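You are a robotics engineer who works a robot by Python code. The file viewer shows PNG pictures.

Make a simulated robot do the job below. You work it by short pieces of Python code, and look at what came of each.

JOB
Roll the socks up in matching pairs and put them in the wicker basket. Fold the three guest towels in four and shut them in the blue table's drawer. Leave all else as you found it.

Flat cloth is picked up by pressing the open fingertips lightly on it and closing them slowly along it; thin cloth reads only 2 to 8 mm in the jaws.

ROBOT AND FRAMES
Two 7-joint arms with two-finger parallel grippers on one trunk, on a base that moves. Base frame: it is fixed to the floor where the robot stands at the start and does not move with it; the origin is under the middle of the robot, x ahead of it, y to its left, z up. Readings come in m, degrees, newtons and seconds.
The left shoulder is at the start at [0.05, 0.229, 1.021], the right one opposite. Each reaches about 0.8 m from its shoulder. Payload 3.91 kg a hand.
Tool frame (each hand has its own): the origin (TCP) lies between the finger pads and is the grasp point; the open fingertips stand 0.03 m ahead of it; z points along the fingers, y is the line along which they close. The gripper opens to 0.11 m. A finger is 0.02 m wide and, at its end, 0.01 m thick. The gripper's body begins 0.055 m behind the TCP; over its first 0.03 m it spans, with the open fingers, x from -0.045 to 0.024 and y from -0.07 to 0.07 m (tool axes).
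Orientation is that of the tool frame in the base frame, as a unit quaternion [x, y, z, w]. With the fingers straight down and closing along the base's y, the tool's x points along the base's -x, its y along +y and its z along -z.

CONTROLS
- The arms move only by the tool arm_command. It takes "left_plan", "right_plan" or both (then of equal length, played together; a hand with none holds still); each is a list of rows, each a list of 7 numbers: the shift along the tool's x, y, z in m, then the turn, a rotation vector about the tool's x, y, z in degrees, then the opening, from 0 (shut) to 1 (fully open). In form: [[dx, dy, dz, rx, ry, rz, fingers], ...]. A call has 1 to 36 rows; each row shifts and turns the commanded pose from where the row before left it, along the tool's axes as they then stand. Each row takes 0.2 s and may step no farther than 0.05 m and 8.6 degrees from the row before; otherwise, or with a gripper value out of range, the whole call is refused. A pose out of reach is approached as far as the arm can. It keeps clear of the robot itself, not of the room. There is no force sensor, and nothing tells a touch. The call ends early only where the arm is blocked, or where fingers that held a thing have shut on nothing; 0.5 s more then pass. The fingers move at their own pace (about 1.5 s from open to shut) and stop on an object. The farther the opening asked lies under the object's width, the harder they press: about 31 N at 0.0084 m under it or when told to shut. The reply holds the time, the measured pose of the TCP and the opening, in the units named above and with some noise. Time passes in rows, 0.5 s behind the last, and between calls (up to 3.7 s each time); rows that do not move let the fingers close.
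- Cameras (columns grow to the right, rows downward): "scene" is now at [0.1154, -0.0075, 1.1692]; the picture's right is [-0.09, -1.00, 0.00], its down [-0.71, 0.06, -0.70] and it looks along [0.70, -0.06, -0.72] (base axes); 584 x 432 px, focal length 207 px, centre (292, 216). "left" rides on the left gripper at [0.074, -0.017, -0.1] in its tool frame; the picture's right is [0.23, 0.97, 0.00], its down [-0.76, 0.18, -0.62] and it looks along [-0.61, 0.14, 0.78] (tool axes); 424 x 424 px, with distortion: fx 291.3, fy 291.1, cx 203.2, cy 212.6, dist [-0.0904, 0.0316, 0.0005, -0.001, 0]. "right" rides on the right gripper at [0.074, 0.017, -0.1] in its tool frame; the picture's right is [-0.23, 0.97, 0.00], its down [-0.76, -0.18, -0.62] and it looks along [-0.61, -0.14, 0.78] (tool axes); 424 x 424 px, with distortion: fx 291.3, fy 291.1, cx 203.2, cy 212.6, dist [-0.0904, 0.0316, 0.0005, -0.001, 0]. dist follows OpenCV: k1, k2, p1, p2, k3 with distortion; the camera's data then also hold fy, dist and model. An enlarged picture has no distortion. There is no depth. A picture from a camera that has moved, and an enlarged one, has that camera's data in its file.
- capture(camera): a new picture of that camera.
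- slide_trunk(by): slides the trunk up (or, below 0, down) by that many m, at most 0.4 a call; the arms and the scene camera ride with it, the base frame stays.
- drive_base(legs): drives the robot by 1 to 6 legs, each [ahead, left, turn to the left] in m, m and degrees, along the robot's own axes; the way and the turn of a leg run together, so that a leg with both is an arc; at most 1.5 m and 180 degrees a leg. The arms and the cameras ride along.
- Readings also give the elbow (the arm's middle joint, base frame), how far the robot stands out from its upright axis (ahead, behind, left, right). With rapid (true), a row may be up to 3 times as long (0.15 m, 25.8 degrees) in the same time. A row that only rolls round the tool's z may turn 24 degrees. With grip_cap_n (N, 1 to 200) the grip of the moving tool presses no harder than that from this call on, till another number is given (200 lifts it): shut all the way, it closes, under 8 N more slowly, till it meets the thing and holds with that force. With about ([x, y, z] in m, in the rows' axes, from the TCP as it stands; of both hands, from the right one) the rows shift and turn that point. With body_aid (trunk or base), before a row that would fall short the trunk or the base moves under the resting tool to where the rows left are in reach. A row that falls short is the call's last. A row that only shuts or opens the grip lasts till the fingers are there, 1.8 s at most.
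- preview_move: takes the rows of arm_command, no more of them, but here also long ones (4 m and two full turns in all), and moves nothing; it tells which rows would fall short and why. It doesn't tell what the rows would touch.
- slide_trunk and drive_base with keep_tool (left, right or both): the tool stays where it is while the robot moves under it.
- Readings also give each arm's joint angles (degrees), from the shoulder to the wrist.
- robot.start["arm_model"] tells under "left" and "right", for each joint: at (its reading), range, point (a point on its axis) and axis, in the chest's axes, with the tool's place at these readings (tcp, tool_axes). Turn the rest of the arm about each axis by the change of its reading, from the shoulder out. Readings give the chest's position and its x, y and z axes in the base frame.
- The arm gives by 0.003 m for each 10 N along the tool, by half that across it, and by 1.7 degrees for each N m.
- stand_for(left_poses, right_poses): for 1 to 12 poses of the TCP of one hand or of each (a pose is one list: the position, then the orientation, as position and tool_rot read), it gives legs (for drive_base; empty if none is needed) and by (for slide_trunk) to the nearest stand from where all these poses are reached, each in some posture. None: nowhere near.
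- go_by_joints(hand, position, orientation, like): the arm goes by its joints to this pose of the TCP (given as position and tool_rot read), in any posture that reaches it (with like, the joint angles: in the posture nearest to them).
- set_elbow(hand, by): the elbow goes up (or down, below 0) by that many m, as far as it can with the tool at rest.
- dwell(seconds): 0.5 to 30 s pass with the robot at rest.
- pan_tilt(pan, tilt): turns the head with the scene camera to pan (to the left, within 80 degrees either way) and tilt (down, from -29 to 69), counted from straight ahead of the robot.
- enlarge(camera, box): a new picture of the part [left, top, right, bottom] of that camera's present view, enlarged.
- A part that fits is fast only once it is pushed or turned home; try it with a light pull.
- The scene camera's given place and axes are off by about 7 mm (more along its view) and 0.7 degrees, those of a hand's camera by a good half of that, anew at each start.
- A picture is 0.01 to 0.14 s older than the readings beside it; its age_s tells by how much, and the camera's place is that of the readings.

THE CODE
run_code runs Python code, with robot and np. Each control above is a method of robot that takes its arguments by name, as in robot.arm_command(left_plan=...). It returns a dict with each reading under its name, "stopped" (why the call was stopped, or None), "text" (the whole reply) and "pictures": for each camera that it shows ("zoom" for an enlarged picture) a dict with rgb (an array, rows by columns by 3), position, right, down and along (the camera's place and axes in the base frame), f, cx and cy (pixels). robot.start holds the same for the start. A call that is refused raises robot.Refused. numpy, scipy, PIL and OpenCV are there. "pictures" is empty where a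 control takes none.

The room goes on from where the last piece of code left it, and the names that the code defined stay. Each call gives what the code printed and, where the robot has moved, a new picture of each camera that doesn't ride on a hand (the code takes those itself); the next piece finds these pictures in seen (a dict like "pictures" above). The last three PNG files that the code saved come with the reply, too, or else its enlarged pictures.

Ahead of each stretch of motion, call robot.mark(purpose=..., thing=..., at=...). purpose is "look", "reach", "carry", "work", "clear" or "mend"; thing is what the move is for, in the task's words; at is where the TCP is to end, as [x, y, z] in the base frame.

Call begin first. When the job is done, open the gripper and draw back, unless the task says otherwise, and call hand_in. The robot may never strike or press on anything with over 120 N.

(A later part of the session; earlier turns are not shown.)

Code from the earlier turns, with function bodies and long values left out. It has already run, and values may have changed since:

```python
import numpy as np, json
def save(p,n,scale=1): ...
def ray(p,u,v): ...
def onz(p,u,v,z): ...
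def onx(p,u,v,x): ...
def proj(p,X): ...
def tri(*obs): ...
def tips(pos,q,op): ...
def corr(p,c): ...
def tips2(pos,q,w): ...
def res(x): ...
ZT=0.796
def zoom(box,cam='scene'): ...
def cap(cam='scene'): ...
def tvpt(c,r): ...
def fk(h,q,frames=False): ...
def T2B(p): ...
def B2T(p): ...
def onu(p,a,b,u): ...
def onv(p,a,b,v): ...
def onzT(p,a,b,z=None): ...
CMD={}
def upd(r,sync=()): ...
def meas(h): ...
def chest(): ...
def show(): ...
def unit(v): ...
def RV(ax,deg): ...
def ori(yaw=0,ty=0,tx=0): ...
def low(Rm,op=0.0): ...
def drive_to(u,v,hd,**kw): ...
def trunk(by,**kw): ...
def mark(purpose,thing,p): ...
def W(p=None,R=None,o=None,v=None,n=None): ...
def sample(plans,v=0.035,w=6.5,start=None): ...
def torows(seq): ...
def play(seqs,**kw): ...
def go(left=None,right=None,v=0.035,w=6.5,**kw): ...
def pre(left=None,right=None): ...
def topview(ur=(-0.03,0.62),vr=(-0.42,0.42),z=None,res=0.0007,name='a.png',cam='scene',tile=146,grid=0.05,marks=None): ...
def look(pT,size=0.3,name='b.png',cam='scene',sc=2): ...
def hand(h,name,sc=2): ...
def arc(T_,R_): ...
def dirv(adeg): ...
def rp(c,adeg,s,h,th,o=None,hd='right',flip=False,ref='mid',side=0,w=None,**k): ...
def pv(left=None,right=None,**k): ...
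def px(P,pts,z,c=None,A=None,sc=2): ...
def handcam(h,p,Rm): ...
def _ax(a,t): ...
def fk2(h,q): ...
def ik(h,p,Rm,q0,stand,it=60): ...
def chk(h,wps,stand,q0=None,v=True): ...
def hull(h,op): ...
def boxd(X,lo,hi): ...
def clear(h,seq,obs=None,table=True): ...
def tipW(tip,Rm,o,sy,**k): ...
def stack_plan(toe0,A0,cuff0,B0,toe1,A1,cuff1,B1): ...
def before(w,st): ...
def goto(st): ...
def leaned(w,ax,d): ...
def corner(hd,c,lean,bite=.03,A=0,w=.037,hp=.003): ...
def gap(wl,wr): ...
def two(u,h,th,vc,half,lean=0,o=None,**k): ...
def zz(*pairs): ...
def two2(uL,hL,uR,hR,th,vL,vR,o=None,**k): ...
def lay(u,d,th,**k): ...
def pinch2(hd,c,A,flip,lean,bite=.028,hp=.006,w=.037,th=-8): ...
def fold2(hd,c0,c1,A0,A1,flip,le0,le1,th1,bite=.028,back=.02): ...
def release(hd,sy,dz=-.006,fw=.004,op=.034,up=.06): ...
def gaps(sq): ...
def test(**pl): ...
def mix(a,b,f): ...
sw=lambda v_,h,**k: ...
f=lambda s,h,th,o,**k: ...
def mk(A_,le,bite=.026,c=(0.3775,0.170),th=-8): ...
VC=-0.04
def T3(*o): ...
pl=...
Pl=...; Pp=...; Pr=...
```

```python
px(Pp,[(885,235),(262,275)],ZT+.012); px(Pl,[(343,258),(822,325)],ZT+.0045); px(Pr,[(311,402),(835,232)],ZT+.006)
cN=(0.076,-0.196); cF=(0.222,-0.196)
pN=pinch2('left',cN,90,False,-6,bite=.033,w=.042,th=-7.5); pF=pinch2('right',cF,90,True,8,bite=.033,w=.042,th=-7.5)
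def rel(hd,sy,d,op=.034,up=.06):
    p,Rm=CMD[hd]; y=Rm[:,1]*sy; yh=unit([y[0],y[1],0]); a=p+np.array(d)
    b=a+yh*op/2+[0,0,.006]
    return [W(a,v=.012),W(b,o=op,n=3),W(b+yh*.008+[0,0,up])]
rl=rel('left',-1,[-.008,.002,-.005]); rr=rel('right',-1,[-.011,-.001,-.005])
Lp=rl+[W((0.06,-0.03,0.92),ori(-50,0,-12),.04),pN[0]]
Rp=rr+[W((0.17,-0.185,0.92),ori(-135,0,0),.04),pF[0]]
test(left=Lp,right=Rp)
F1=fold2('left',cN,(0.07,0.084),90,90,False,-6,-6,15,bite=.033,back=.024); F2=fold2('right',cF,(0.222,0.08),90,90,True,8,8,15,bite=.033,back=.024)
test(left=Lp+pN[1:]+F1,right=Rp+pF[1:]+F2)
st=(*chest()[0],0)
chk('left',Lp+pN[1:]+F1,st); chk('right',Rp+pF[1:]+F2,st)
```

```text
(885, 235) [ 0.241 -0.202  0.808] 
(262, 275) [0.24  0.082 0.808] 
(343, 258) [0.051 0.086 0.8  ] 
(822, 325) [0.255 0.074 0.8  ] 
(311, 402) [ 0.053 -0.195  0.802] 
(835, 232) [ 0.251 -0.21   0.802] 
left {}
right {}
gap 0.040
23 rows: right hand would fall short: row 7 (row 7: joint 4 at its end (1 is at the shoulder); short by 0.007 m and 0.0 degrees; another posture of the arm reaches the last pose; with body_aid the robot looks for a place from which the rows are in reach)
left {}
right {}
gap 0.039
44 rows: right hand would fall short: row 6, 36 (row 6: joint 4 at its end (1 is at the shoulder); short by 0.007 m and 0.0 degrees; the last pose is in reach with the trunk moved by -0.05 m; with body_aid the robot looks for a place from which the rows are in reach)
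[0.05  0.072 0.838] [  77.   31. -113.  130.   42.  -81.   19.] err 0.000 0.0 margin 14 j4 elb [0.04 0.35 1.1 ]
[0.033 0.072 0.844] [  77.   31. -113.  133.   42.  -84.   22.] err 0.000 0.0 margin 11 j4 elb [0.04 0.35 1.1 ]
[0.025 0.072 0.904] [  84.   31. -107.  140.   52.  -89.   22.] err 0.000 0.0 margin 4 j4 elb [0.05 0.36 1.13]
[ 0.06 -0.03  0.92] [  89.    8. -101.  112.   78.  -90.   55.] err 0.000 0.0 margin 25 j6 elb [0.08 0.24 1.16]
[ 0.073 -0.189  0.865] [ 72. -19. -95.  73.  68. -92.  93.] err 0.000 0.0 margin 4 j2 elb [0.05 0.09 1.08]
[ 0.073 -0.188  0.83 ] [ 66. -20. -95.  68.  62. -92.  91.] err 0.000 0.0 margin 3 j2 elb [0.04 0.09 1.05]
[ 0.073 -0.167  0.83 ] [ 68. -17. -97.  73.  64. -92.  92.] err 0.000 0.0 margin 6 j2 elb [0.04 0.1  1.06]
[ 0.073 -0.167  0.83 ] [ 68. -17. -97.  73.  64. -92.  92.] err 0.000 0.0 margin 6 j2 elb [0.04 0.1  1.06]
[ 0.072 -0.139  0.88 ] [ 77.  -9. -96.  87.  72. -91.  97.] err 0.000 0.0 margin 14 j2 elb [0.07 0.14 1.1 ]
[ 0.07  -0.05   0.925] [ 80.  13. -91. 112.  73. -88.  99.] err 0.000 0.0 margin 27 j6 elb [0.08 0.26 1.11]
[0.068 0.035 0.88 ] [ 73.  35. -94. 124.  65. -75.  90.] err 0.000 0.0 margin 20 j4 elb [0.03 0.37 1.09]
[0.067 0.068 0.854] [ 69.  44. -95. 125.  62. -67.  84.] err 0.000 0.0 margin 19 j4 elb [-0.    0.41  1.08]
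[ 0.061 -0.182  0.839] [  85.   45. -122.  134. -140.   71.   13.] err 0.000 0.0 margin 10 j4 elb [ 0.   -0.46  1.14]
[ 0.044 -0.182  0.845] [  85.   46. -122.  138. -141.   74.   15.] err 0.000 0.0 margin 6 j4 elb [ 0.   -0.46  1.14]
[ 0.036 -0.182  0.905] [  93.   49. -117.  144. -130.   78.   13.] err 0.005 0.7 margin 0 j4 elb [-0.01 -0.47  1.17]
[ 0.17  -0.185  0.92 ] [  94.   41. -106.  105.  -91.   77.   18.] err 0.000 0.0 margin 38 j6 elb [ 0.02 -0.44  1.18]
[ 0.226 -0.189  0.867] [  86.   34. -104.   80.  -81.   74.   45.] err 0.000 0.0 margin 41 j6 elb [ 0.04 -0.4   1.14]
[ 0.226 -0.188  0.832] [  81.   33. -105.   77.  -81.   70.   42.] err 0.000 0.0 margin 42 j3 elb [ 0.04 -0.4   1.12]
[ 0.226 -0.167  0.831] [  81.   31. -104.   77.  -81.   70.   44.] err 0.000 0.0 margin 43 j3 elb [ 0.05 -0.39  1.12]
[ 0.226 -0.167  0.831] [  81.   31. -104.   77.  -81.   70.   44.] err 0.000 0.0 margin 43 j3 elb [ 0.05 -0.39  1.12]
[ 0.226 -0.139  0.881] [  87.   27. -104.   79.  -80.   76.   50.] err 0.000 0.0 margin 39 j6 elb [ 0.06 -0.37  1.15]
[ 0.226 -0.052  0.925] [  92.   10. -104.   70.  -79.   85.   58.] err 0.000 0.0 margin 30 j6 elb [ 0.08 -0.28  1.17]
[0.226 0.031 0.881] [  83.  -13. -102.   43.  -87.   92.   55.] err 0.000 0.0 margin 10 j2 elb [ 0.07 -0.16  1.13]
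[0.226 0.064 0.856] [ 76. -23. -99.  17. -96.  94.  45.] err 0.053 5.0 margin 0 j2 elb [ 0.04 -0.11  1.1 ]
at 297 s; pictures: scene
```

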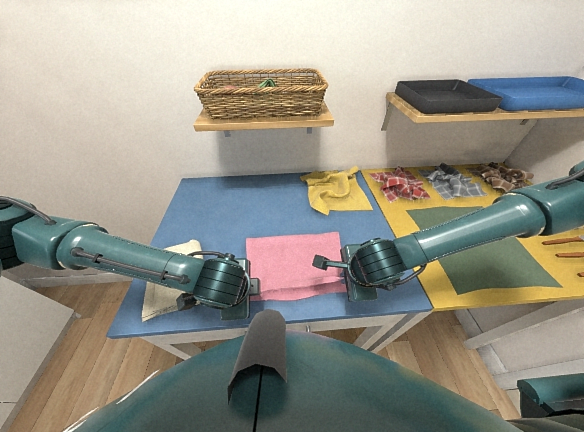

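```python
rl[2]=W(rl[1]['p']+[.002,0,.055],ori(-85,0,-13)); rr[2]=W(rr[1]['p']+[.006,0,.055],ori(-98,0,-12))
Lp=rl+[W((0.06,-0.03,0.915),ori(-48,0,-10),.04),pN[0]]
Rp=rr+[W((0.17,-0.185,0.915),ori(-138,0,0),.04),pF[0]]
for t1 in (5,0,-4):
    F2=fold2('right',cF,(0.222,0.08),90,90,True,8,6,t1,bite=.033,back=.024); print(t1,chk('right',Rp+pF[1:]+F2,st,v=False))
if test(left=Lp,right=Rp):
    mark('reach','pink guest towel',Lp[-1]['p'])
    go(left=Lp,right=Rp); show()
    Pp=look((0.15,VC-.015,ZT+.01),0.48,'a.png'); Pl=hand('left','b.png'); Pr=hand('right','c.png')
```

```text
5 6.488392655612586
0 6.488392655612586
-4 6.488392655612586
left {}
right {}
gap 0.039
21 rows: every row is in reach
left p [ 0.0722 -0.1887  0.865 ] cmd-err mm [-0.7  0.1  0.1] deg 0.2 open 0.0431 q [69.8, -18.7, -92.8, 72.5, 65.0, -93.9, 92.3] elb [0.04 0.09 1.07]
right p [ 0.2258 -0.1878  0.8665] cmd-err mm [-0.3  1.  -0. ] deg 0.3 open 0.0427 q [86.2, 33.4, -105.8, 80.2, -80.2, 73.6, 44.8] elb [ 0.04 -0.4   1.15]
t 301.5 chest [-0.2749 -0.0188  1.1705] hd 0.1 stopped None
at 301 s; pictures: scene, a.png, b.png, c.png
```

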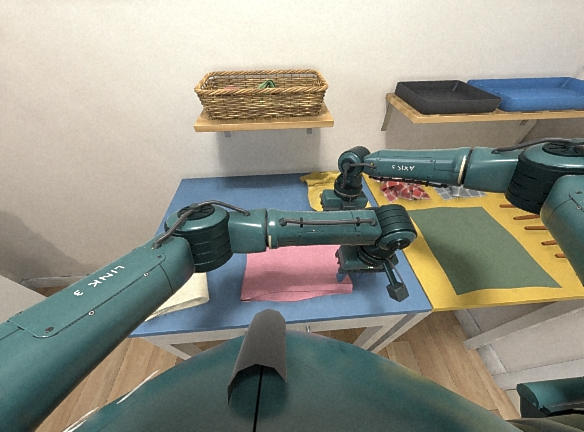

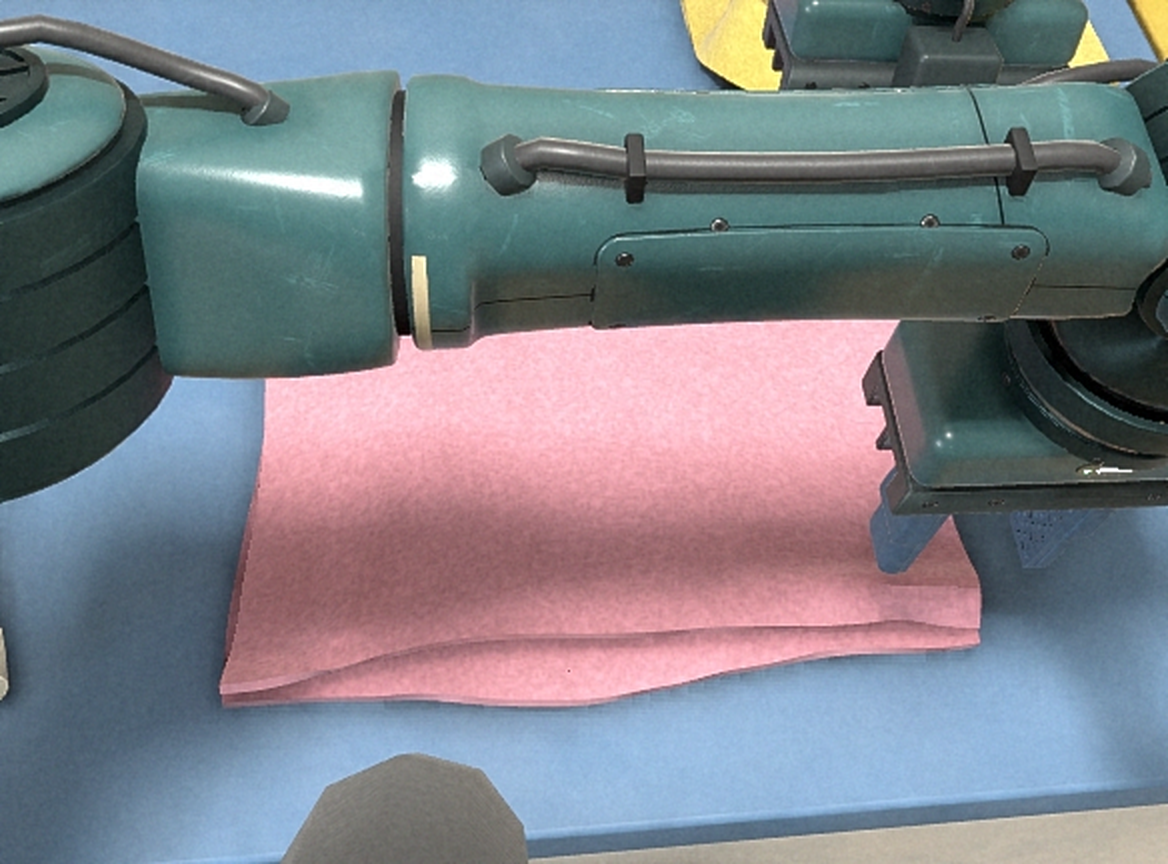

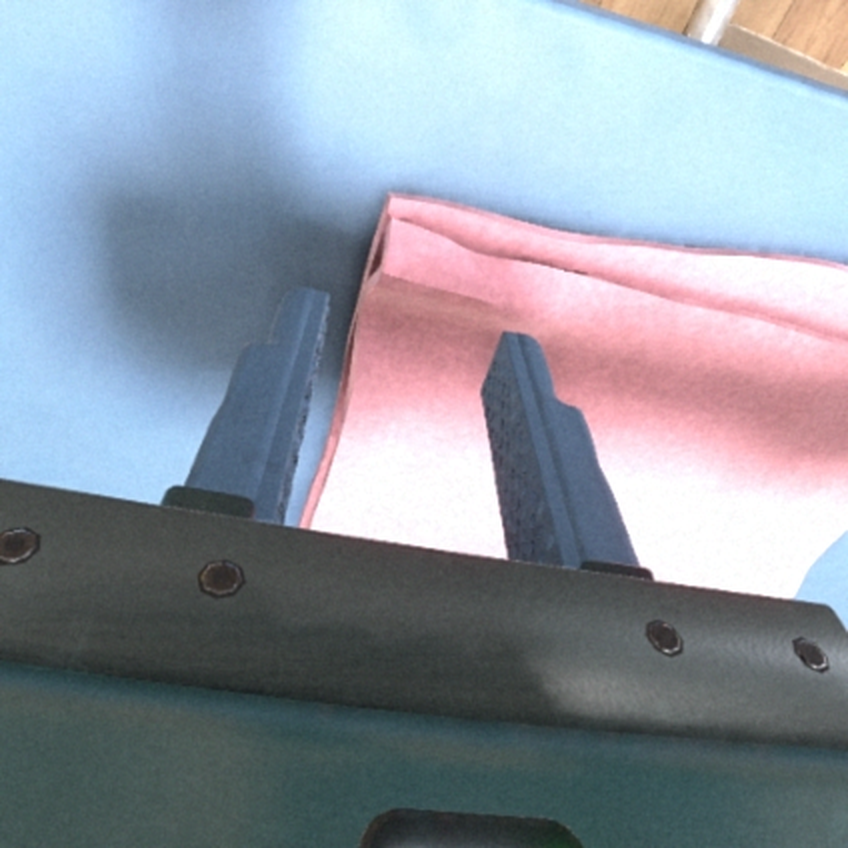

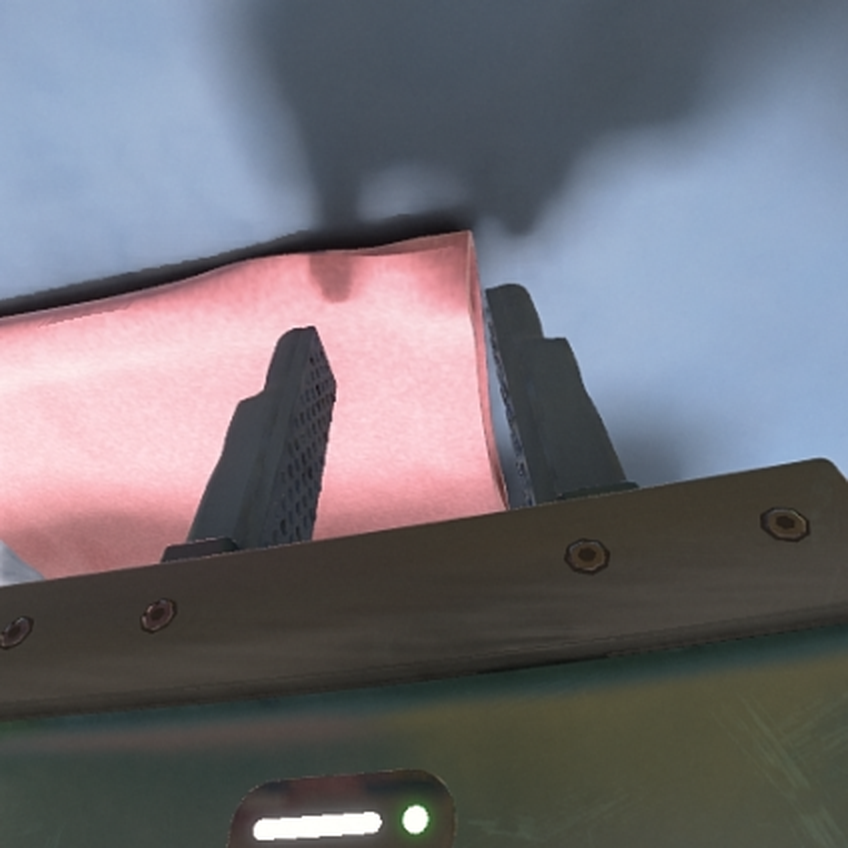

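```python
px(Pl,[(389,194),(362,285),(335,410),(303,525)],ZT+.003); px(Pl,[(390,216),(345,390),(315,525)],ZT+.009); px(Pl,[(381,275)],ZT+.016)
px(Pr,[(470,232),(480,290),(488,380),(507,505)],ZT+.008); px(Pr,[(470,232),(472,300)],ZT+.016)
px(Pp,[(222,705),(222,690),(262,440)],ZT+.006)
```

```text
(389, 194) [ 0.053 -0.194  0.799] 
(362, 285) [ 0.083 -0.196  0.799] 
(335, 410) [ 0.136 -0.196  0.799] 
(303, 525) [ 0.211 -0.199  0.799] 
(390, 216) [ 0.056 -0.193  0.805] 
(345, 390) [ 0.121 -0.195  0.805] 
(315, 525) [ 0.201 -0.195  0.805] 
(381, 275) [ 0.071 -0.193  0.812] 
(470, 232) [ 0.23  -0.202  0.804] 
(480, 290) [ 0.211 -0.202  0.804] 
(488, 380) [ 0.173 -0.199  0.804] 
(507, 505) [ 0.096 -0.197  0.804] 
(470, 232) [ 0.235 -0.202  0.812] 
(472, 300) [ 0.213 -0.2    0.812] 
(222, 705) [0.052 0.084 0.802] 
(222, 690) [0.057 0.084 0.802] 
(262, 440) [0.16  0.077 0.802]
at 301 s; pictures: none, as the robot has not moved
```

```python
cN=(0.074,-0.195); cF=(0.217,-0.201)
pN=pinch2('left',cN,90,False,-6,bite=.033,w=.042,th=-7.5); pF=pinch2('right',cF,90,True,8,bite=.033,w=.042,th=-7.5)
if test(left=pN[1:],right=pF[1:]):
    mark('reach','pink guest towel',pN[2]['p'])
    go(left=pN[1:],right=pF[1:]); show()
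    Pp=look((0.12,-.17,ZT+.01),0.25,'a.png'); Pl=hand('left','b.png'); Pr=hand('right','c.png')
```

```text
left {}
right {}
gap 0.061
11 rows: every row is in reach
left p [ 0.0702 -0.1681  0.8314] cmd-err mm [-0.7 -1.7  1.7] deg 0.3 open 0.011 q [67.9, -16.8, -97.0, 73.0, 64.4, -92.4, 92.6] elb [0.04 0.1  1.06]
right p [ 0.221  -0.1722  0.8323] cmd-err mm [-0.1  0.3  0.9] deg 0.3 open 0.0112 q [81.7, 32.0, -105.3, 78.4, -80.8, 68.9, 44.2] elb [ 0.05 -0.39  1.12]
t 304.0 chest [-0.2752 -0.0188  1.1698] hd 0.1 stopped None
at 304 s; pictures: scene, a.png, b.png, c.png
```

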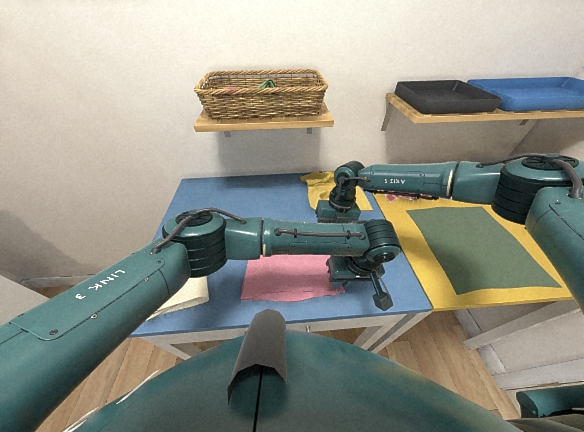

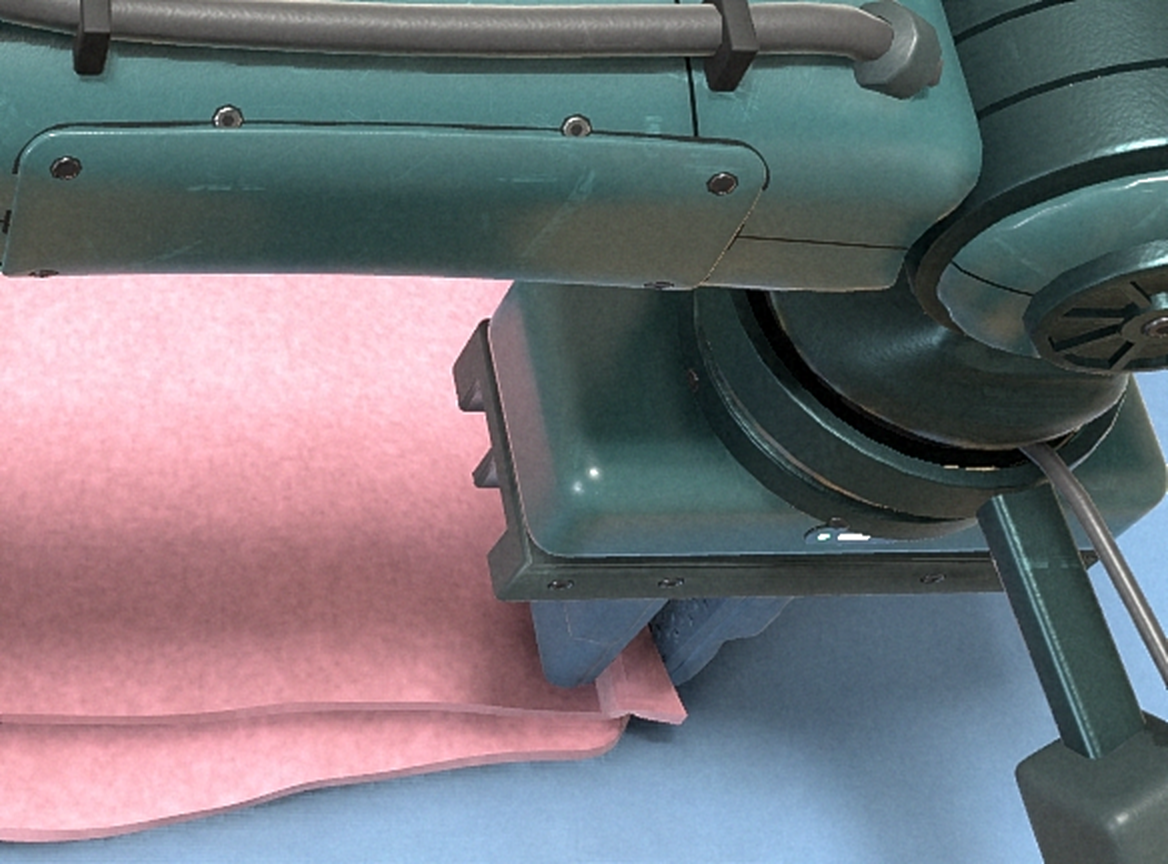

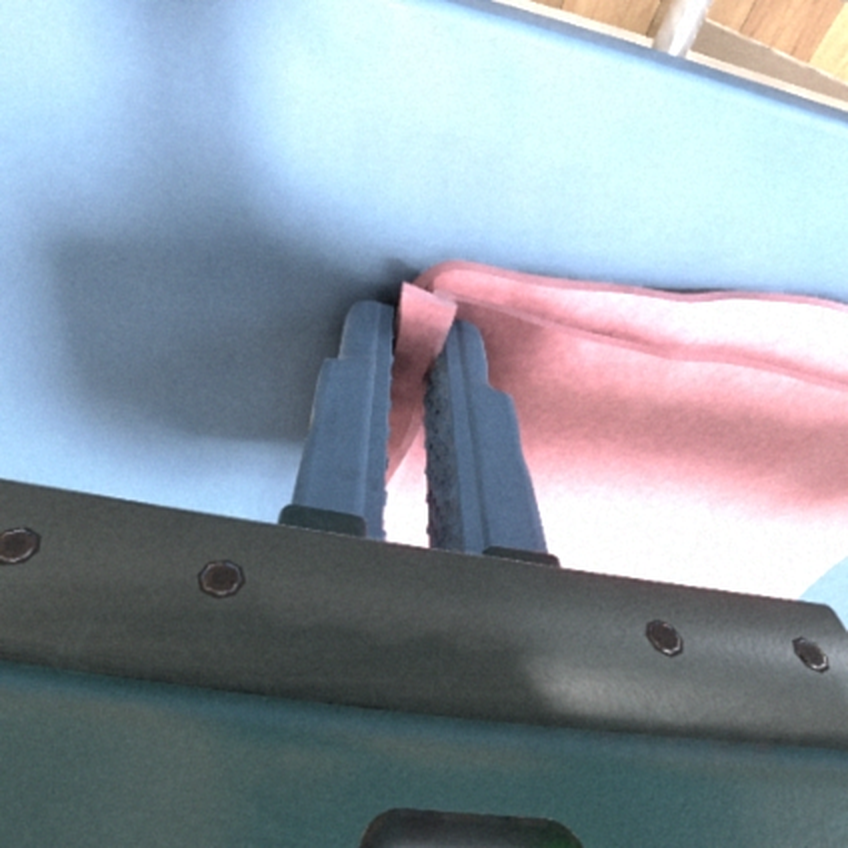

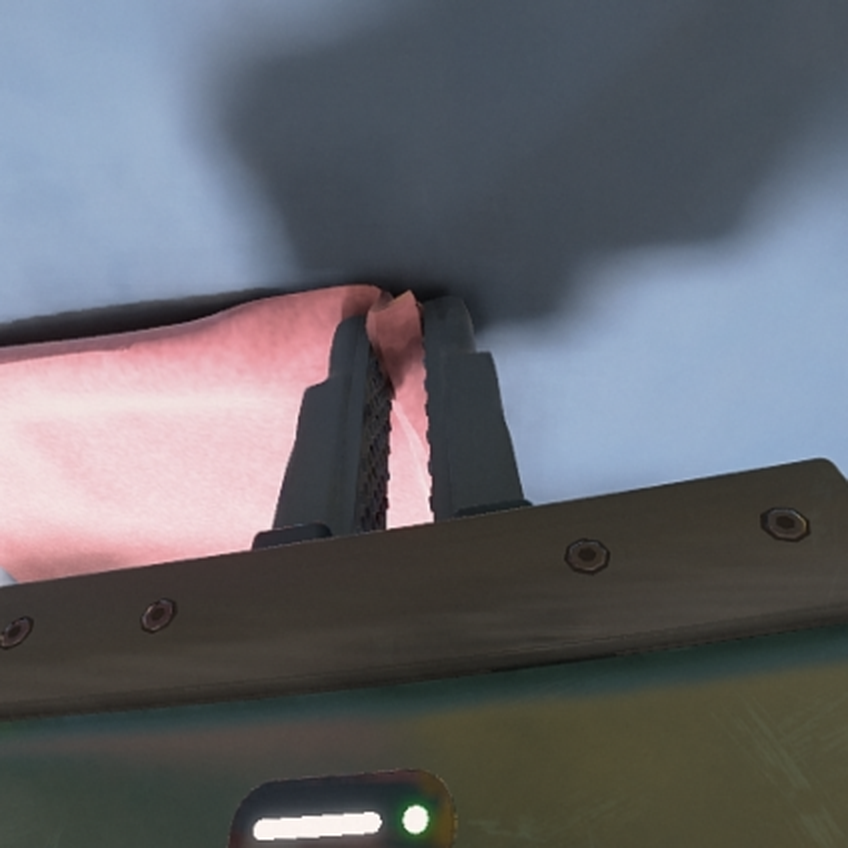

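```python
F1=fold2('left',cN,(0.073,0.084),90,90,False,-6,-6,8,bite=.033,back=.022); F2=fold2('right',cF,(0.217,0.080),90,90,True,8,6,4,bite=.033,back=.022)
if test(left=F1,right=F2):
    mark('work','pink guest towel',F1[-1]['p'])
    go(left=F1,right=F2); show()
    Pp=look((0.14,.0,ZT+.01),0.35,'a.png'); Pl=hand('left','b.png'); Pr=hand('right','c.png')
```

```text
left {}
right {}
gap 0.059
11 rows: every row is in reach
left p [0.0693 0.0657 0.8548] cmd-err mm [-0.6 -0.5  0. ] deg 0.1 open 0.011 q [65.0, 38.6, -90.0, 123.1, 59.9, -79.3, 85.0] elb [0.   0.39 1.06]
right p [0.2194 0.0598 0.8571] cmd-err mm [-0.7 -0.3  0.6] deg 0.2 open 0.0112 q [83.0, -12.3, -107.7, 46.0, -80.5, 80.0, 57.7] elb [ 0.07 -0.16  1.13]
t 306.7 chest [-0.2749 -0.0189  1.1703] hd 0.1 stopped None
at 307 s; pictures: scene, a.png, b.png, c.png
```

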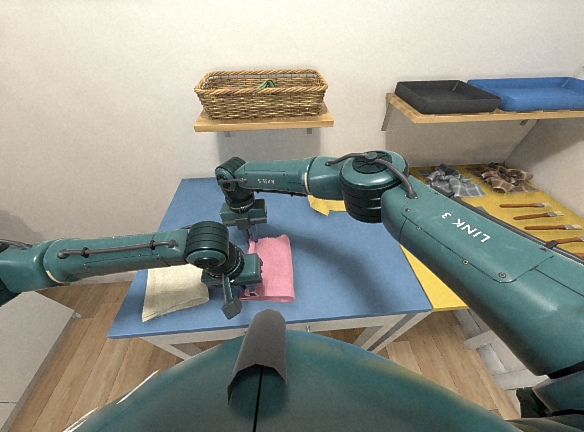

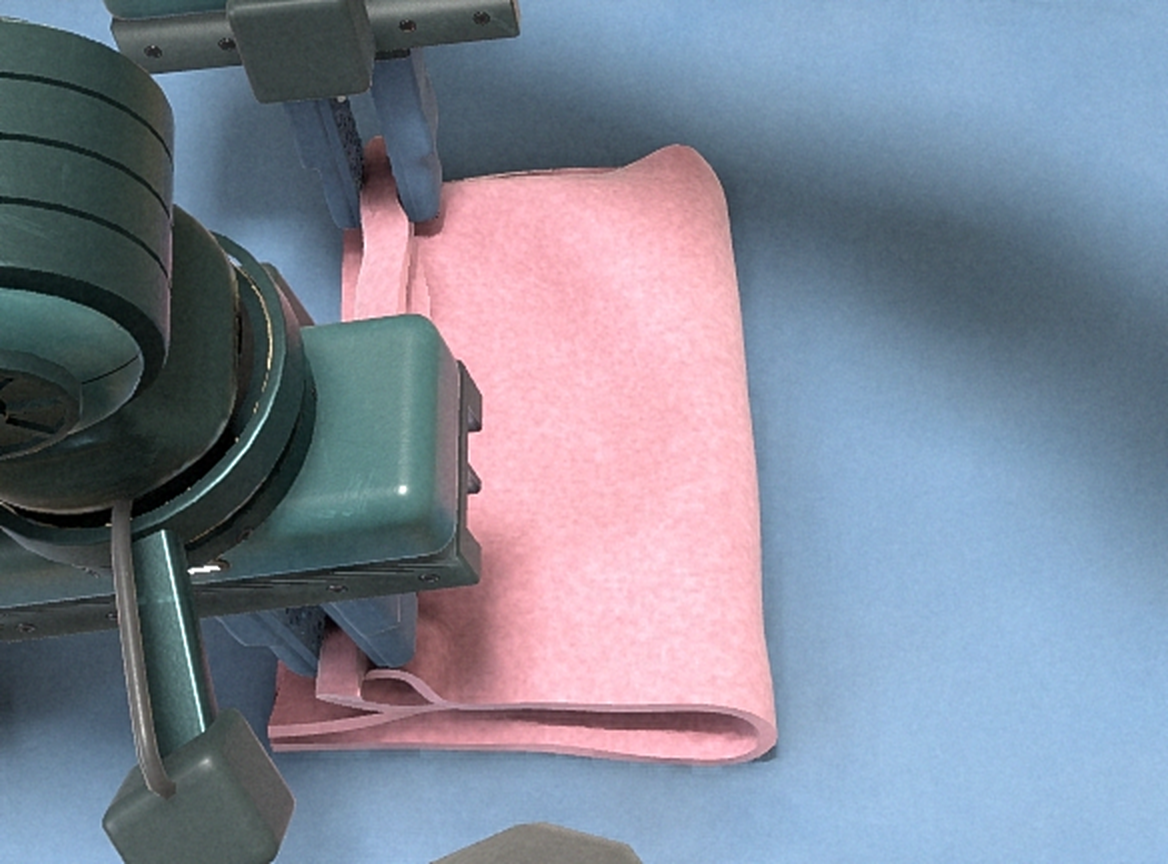

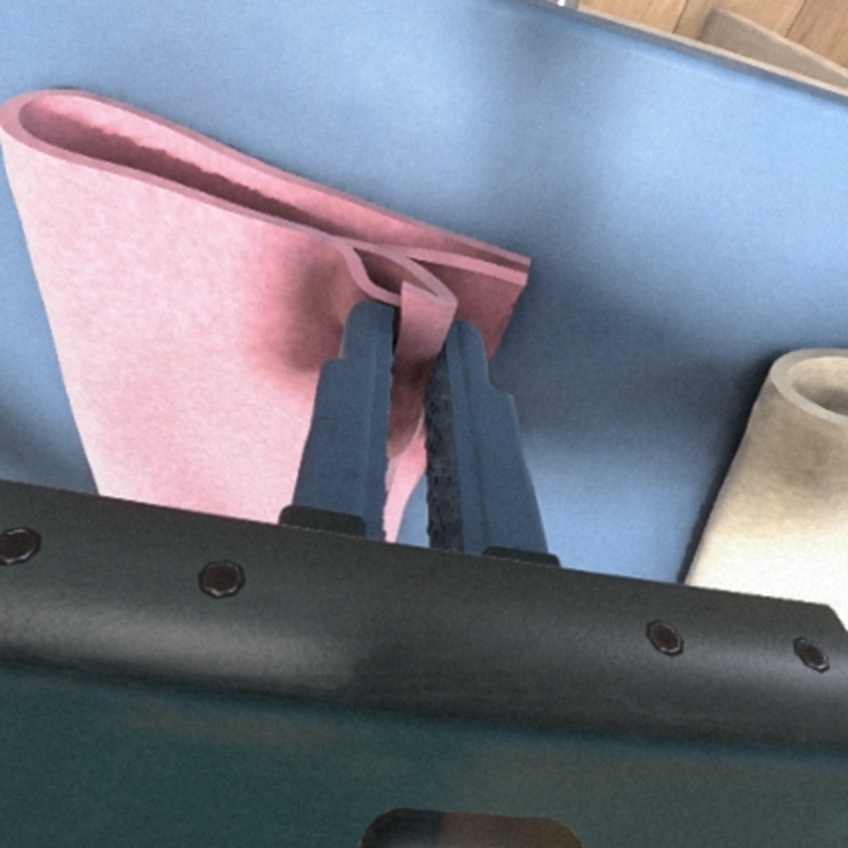

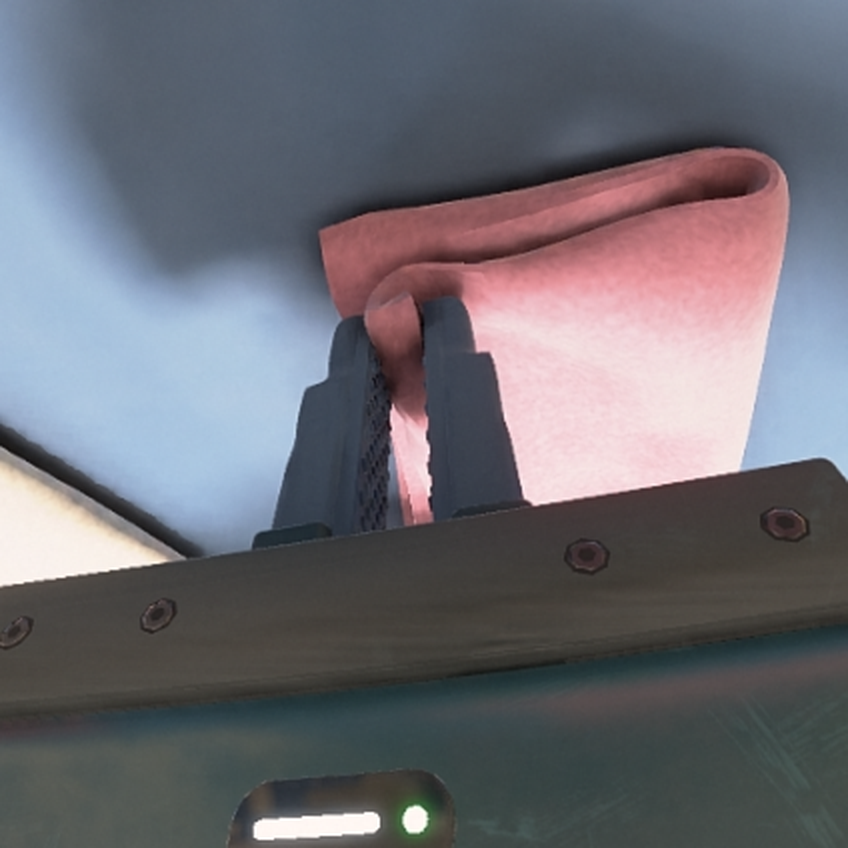

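```python
def rel2(hd,flip,lean,th=0):
    p,Rm=CMD[hd]; tip=p+Rm[:,2]*.03; u_,v_=tip[0],tip[1]
    f=lambda dv,h,th_,o,**k: leaned(rp((u_,v_),90,dv,h,th_,o,hd=hd,flip=flip,**k),dirv(90),lean)
    return [f(.002,.024,th+2,None,v=.012),f(.016,.025,th+1,.040,n=3),f(.030,.031,th,.040,v=.012),f(.030,.075,th-4,.038)]
Lp=rel2('left',False,-6,4)+[W((0.19,0.045,0.925),ori(-60,0,-10),.037)]
Rp=rel2('right',True,6,-1)+[W((0.24,-0.16,0.925),ori(-95,0,-12),.037)]
sq=sample(dict(left=Lp,right=Rp)); print([round(gap(W(a[0],a[1],a[2]*.11),W(b[0],b[1],b[2]*.11)),3) for a,b in zip(sq['left'],sq['right'])])
test(left=Lp,right=Rp)
```

```text
[np.float64(0.059), np.float64(0.059), np.float64(0.059), np.float64(0.059), np.float64(0.059), np.float64(0.059), np.float64(0.059), np.float64(0.058), np.float64(0.052), np.float64(0.046), np.float64(0.04), np.float64(0.024), np.float64(0.013), np.float64(0.008), np.float64(0.011), np.float64(0.016), np.float64(0.017), np.float64(0.028), np.float64(0.05), np.float64(0.049), np.float64(0.049), np.float64(0.05)]
left {}
right {}
gap 0.008
21 rows: every row is in reach
at 307 s; pictures: scene
```

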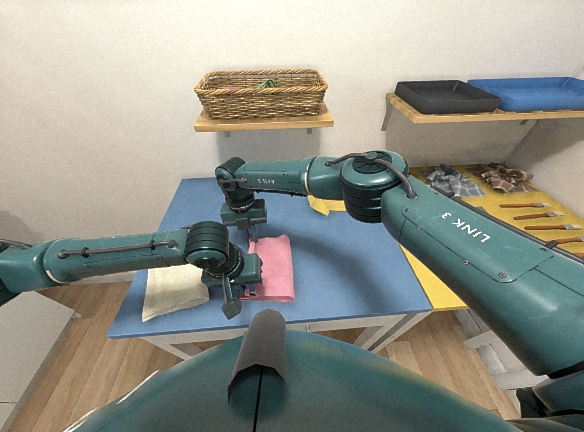

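```python
Lp=rel2('left',False,-6,4)+[W((0.095,0.085,0.915),ori(-25,0,-5)),W((0.19,0.05,0.925),ori(-60,0,-10),.037)]
Rp=rel2('right',True,6,-1)+[W((0.235,-0.055,0.92),ori(-145,0,0)),W((0.24,-0.165,0.925),ori(-95,0,-12),.037)]
if test(left=Lp,right=Rp) and gaps(sample(dict(left=Lp,right=Rp)))>.03:
    mark('clear','pink guest towel',Lp[-1]['p'])
    go(left=Lp,right=Rp); show()
    Pp=look((0.14,.0,ZT+.01),0.35,'a.png'); Pl=hand('left','b.png'); Pr=hand('right','c.png')
```

```text
left {}
right {'shelf': 0.05}
gap 0.051
21 rows: every row is in reach
left p [0.1904 0.0496 0.9241] cmd-err mm [ 0.4 -0.4 -0.9] deg 0.2 open 0.0372 q [81.9, 23.6, -90.5, 98.1, 72.6, -89.8, 14.7] elb [0.06 0.32 1.13]
right p [ 0.2398 -0.1643  0.9252] cmd-err mm [-0.2  0.7  0.2] deg 0.2 open 0.0363 q [96.6, 33.6, -109.6, 96.0, -97.7, 69.3, -20.3] elb [ 0.04 -0.4   1.19]
t 311.3 chest [-0.2749 -0.0187  1.1698] hd 0.1 stopped None
at 311 s; pictures: scene, a.png, b.png, c.png
```

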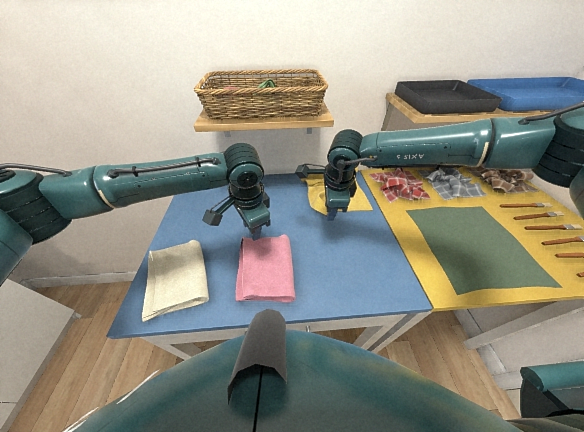

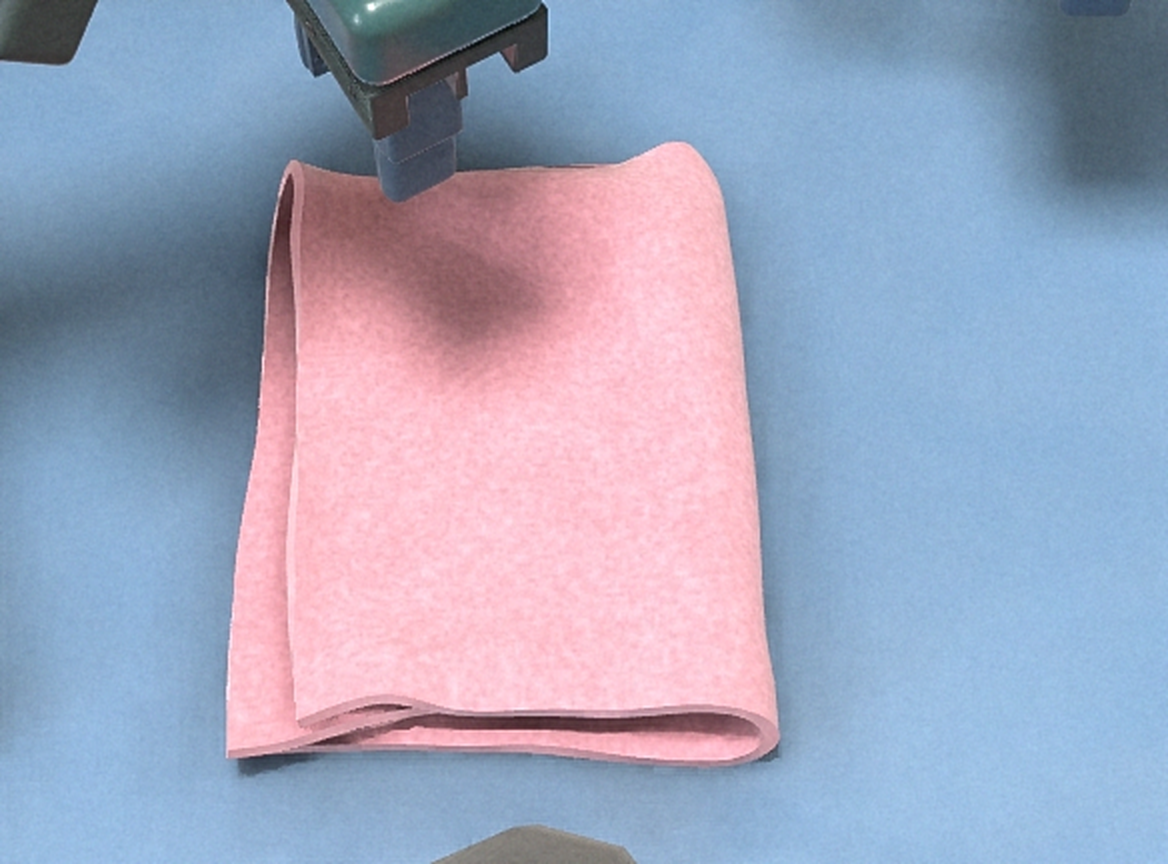

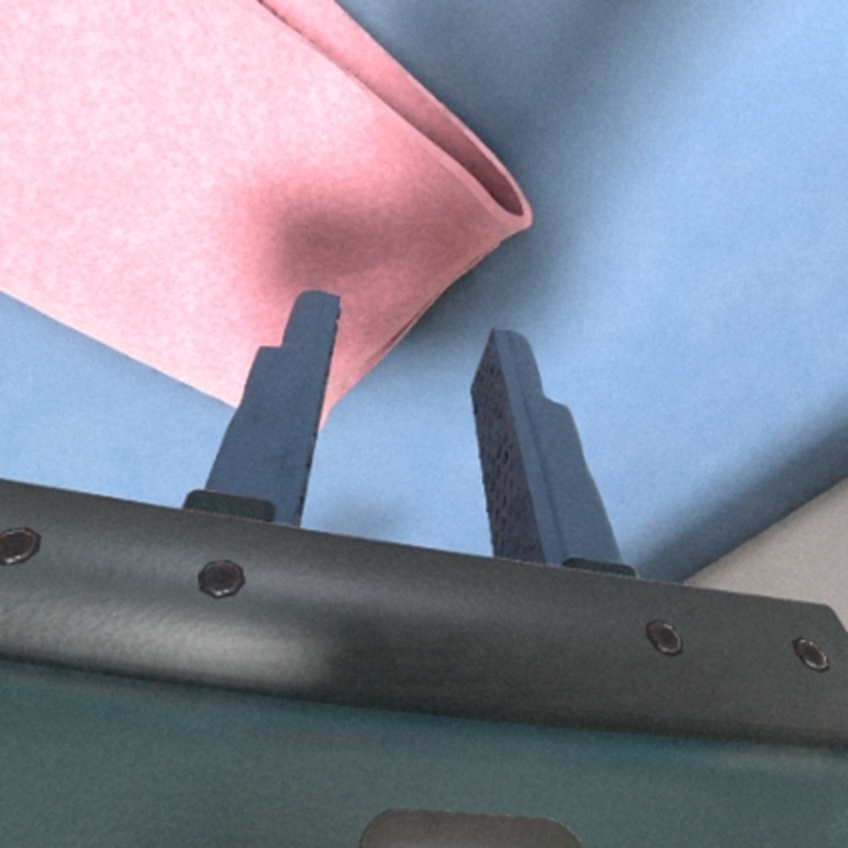

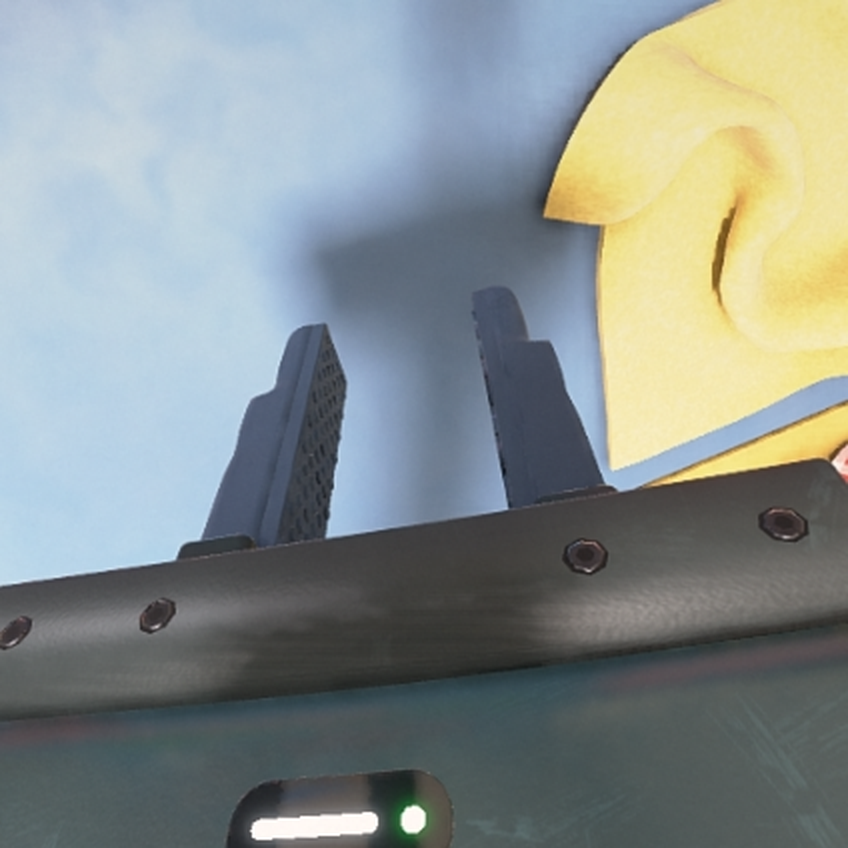

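```python
px(Pp,[(228,752),(298,720),(778,735),(295,162),(722,190)],ZT+.015)
Pr0=Pr; Z0=look((0.34,-.19,ZT+.01),0.2,'a.png')
mark('reach','yellow guest towel',CMD['right'][0]+[0,-.187,0])
drive_to(-0.275,-0.206,0); show()
Py=look((0.37,-.25,ZT+.01),0.36,'a.png'); Pl=hand('left','b.png'); Zs=look((0.12,-.378,ZT),0.2,'c.png'); Pr=cap('right')
```

```text
(228, 752) [0.051 0.094 0.811] 
(298, 720) [0.058 0.076 0.811] 
(778, 735) [ 0.044 -0.05   0.811] 
(295, 162) [0.247 0.093 0.811] 
(722, 190) [ 0.224 -0.048  0.811] 
left p [ 0.1903 -0.1382  0.9246] cmd-err mm [0. 0. 0.] deg 0.0 open 0.0372 q [81.9, 23.7, -90.6, 98.2, 72.6, -89.8, 14.8] elb [0.06 0.13 1.13]
right p [ 0.2398 -0.3524  0.9253] cmd-err mm [0. 0. 0.] deg 0.0 open 0.0363 q [96.7, 33.5, -109.6, 96.0, -97.6, 69.3, -20.2] elb [ 0.04 -0.59  1.19]
t 313.6 chest [-0.2745 -0.2063  1.1697] hd 0.1 stopped None
at 314 s; pictures: scene, a.png, b.png, c.png
```

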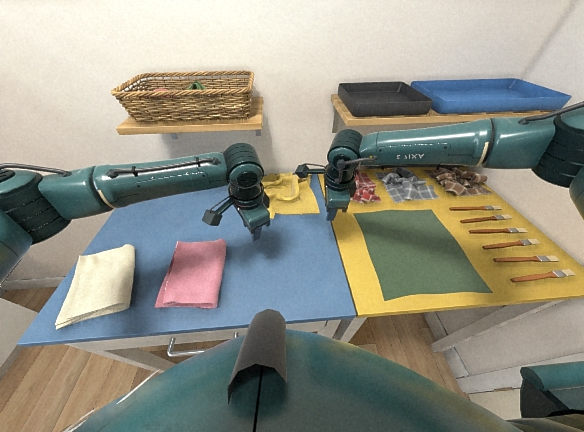

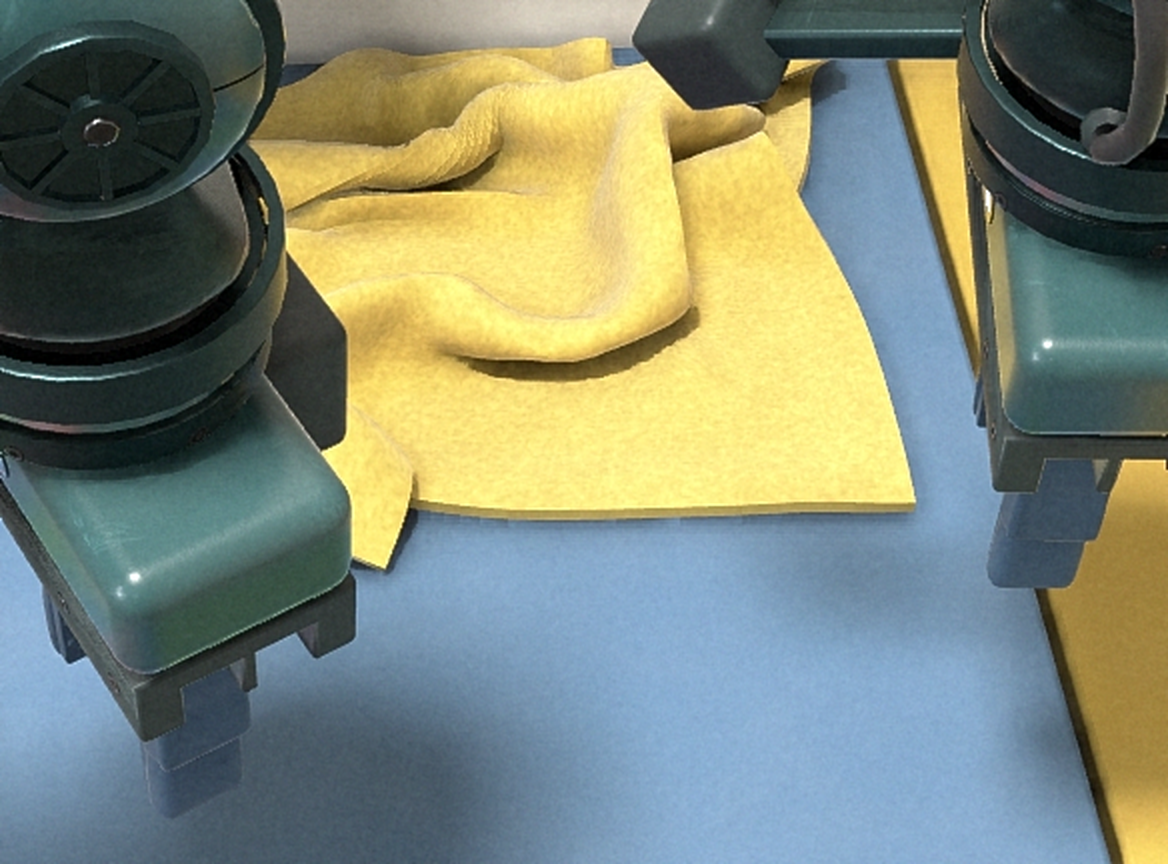

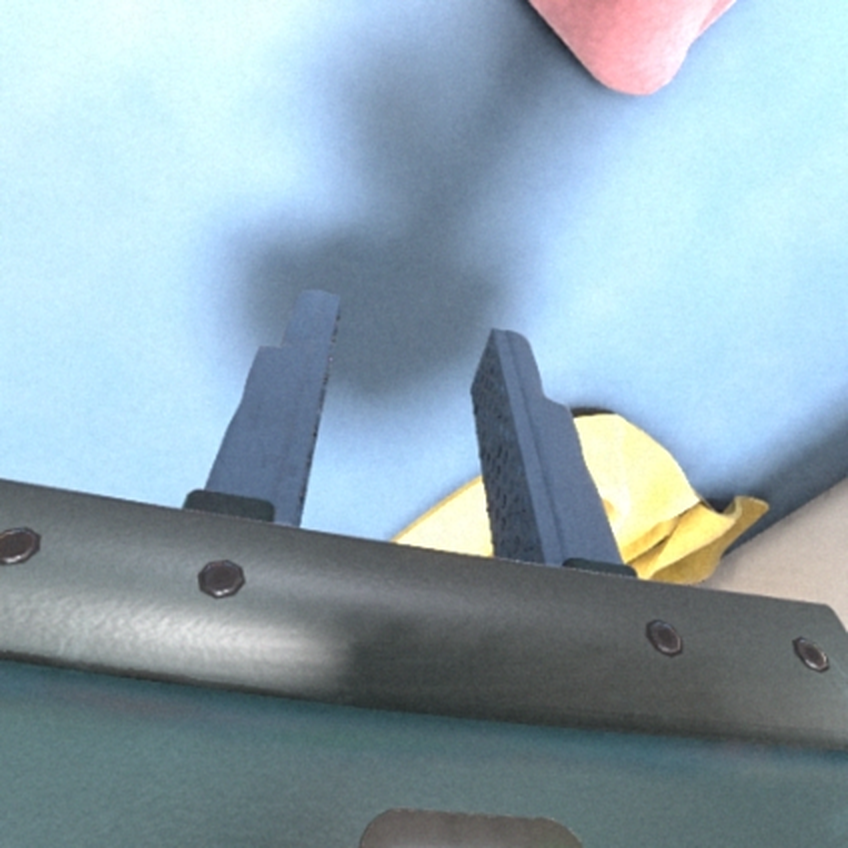

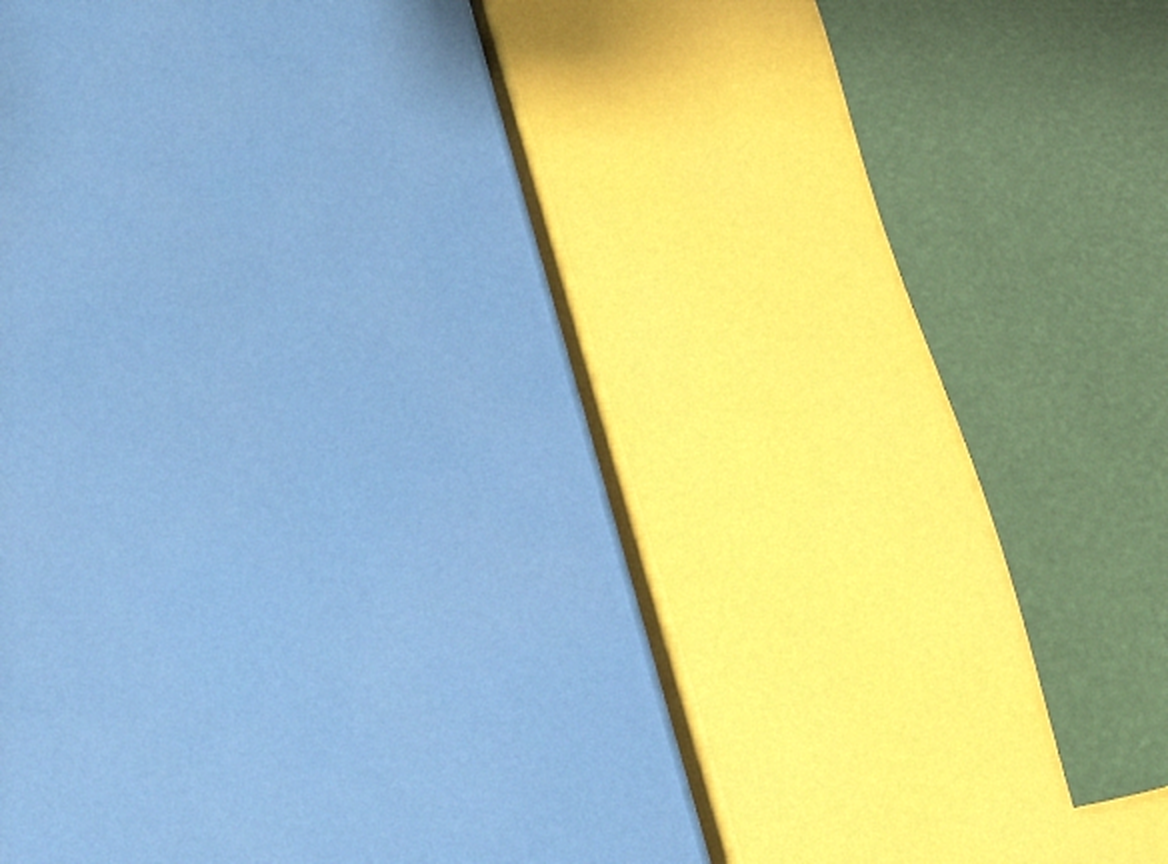

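```python
tipY=T3((Py,386,568),(Pr0,545,217)); T3((Py,915,503),(Pr0,611,470)); T3((Py,413,480),(Pr0,612,224))
px(Pr0,[(545,217),(560,165),(585,105),(640,40),(580,222),(615,224)],tipY[2])
px(Py,[(915,503),(800,503),(895,400),(430,503)],ZT+.0045)
px(Zs,[(598,450),(617,450),(700,850),(722,850),(1073,805)],ZT)
save(Z0,'a.png',2)
```

```text
[ 0.319 -0.187  0.804] h 0.008 [0.0004, 0.0004]
[ 0.333 -0.348  0.803] h 0.007 [0.0009, 0.0009]
[ 0.343 -0.196  0.815] h 0.019 [0.0012, 0.0012]
(545, 217) [ 0.319 -0.187  0.804] 
(560, 165) [ 0.329 -0.169  0.804] 
(585, 105) [ 0.342 -0.15   0.804] 
(640, 40) [ 0.367 -0.135  0.804] 
(580, 222) [ 0.334 -0.195  0.804] 
(615, 224) [ 0.349 -0.201  0.804] 
(915, 503) [ 0.337 -0.349  0.8  ] 
(800, 503) [ 0.34  -0.314  0.8  ] 
(895, 400) [ 0.383 -0.35   0.8  ] 
(430, 503) [ 0.349 -0.201  0.8  ] 
(598, 450) [ 0.114 -0.38   0.796] 
(617, 450) [ 0.114 -0.384  0.796] 
(700, 850) [ 0.025 -0.378  0.796] 
(722, 850) [ 0.024 -0.382  0.796] 
(1073, 805) [ 0.027 -0.457  0.796]
at 314 s; pictures: a.png
```

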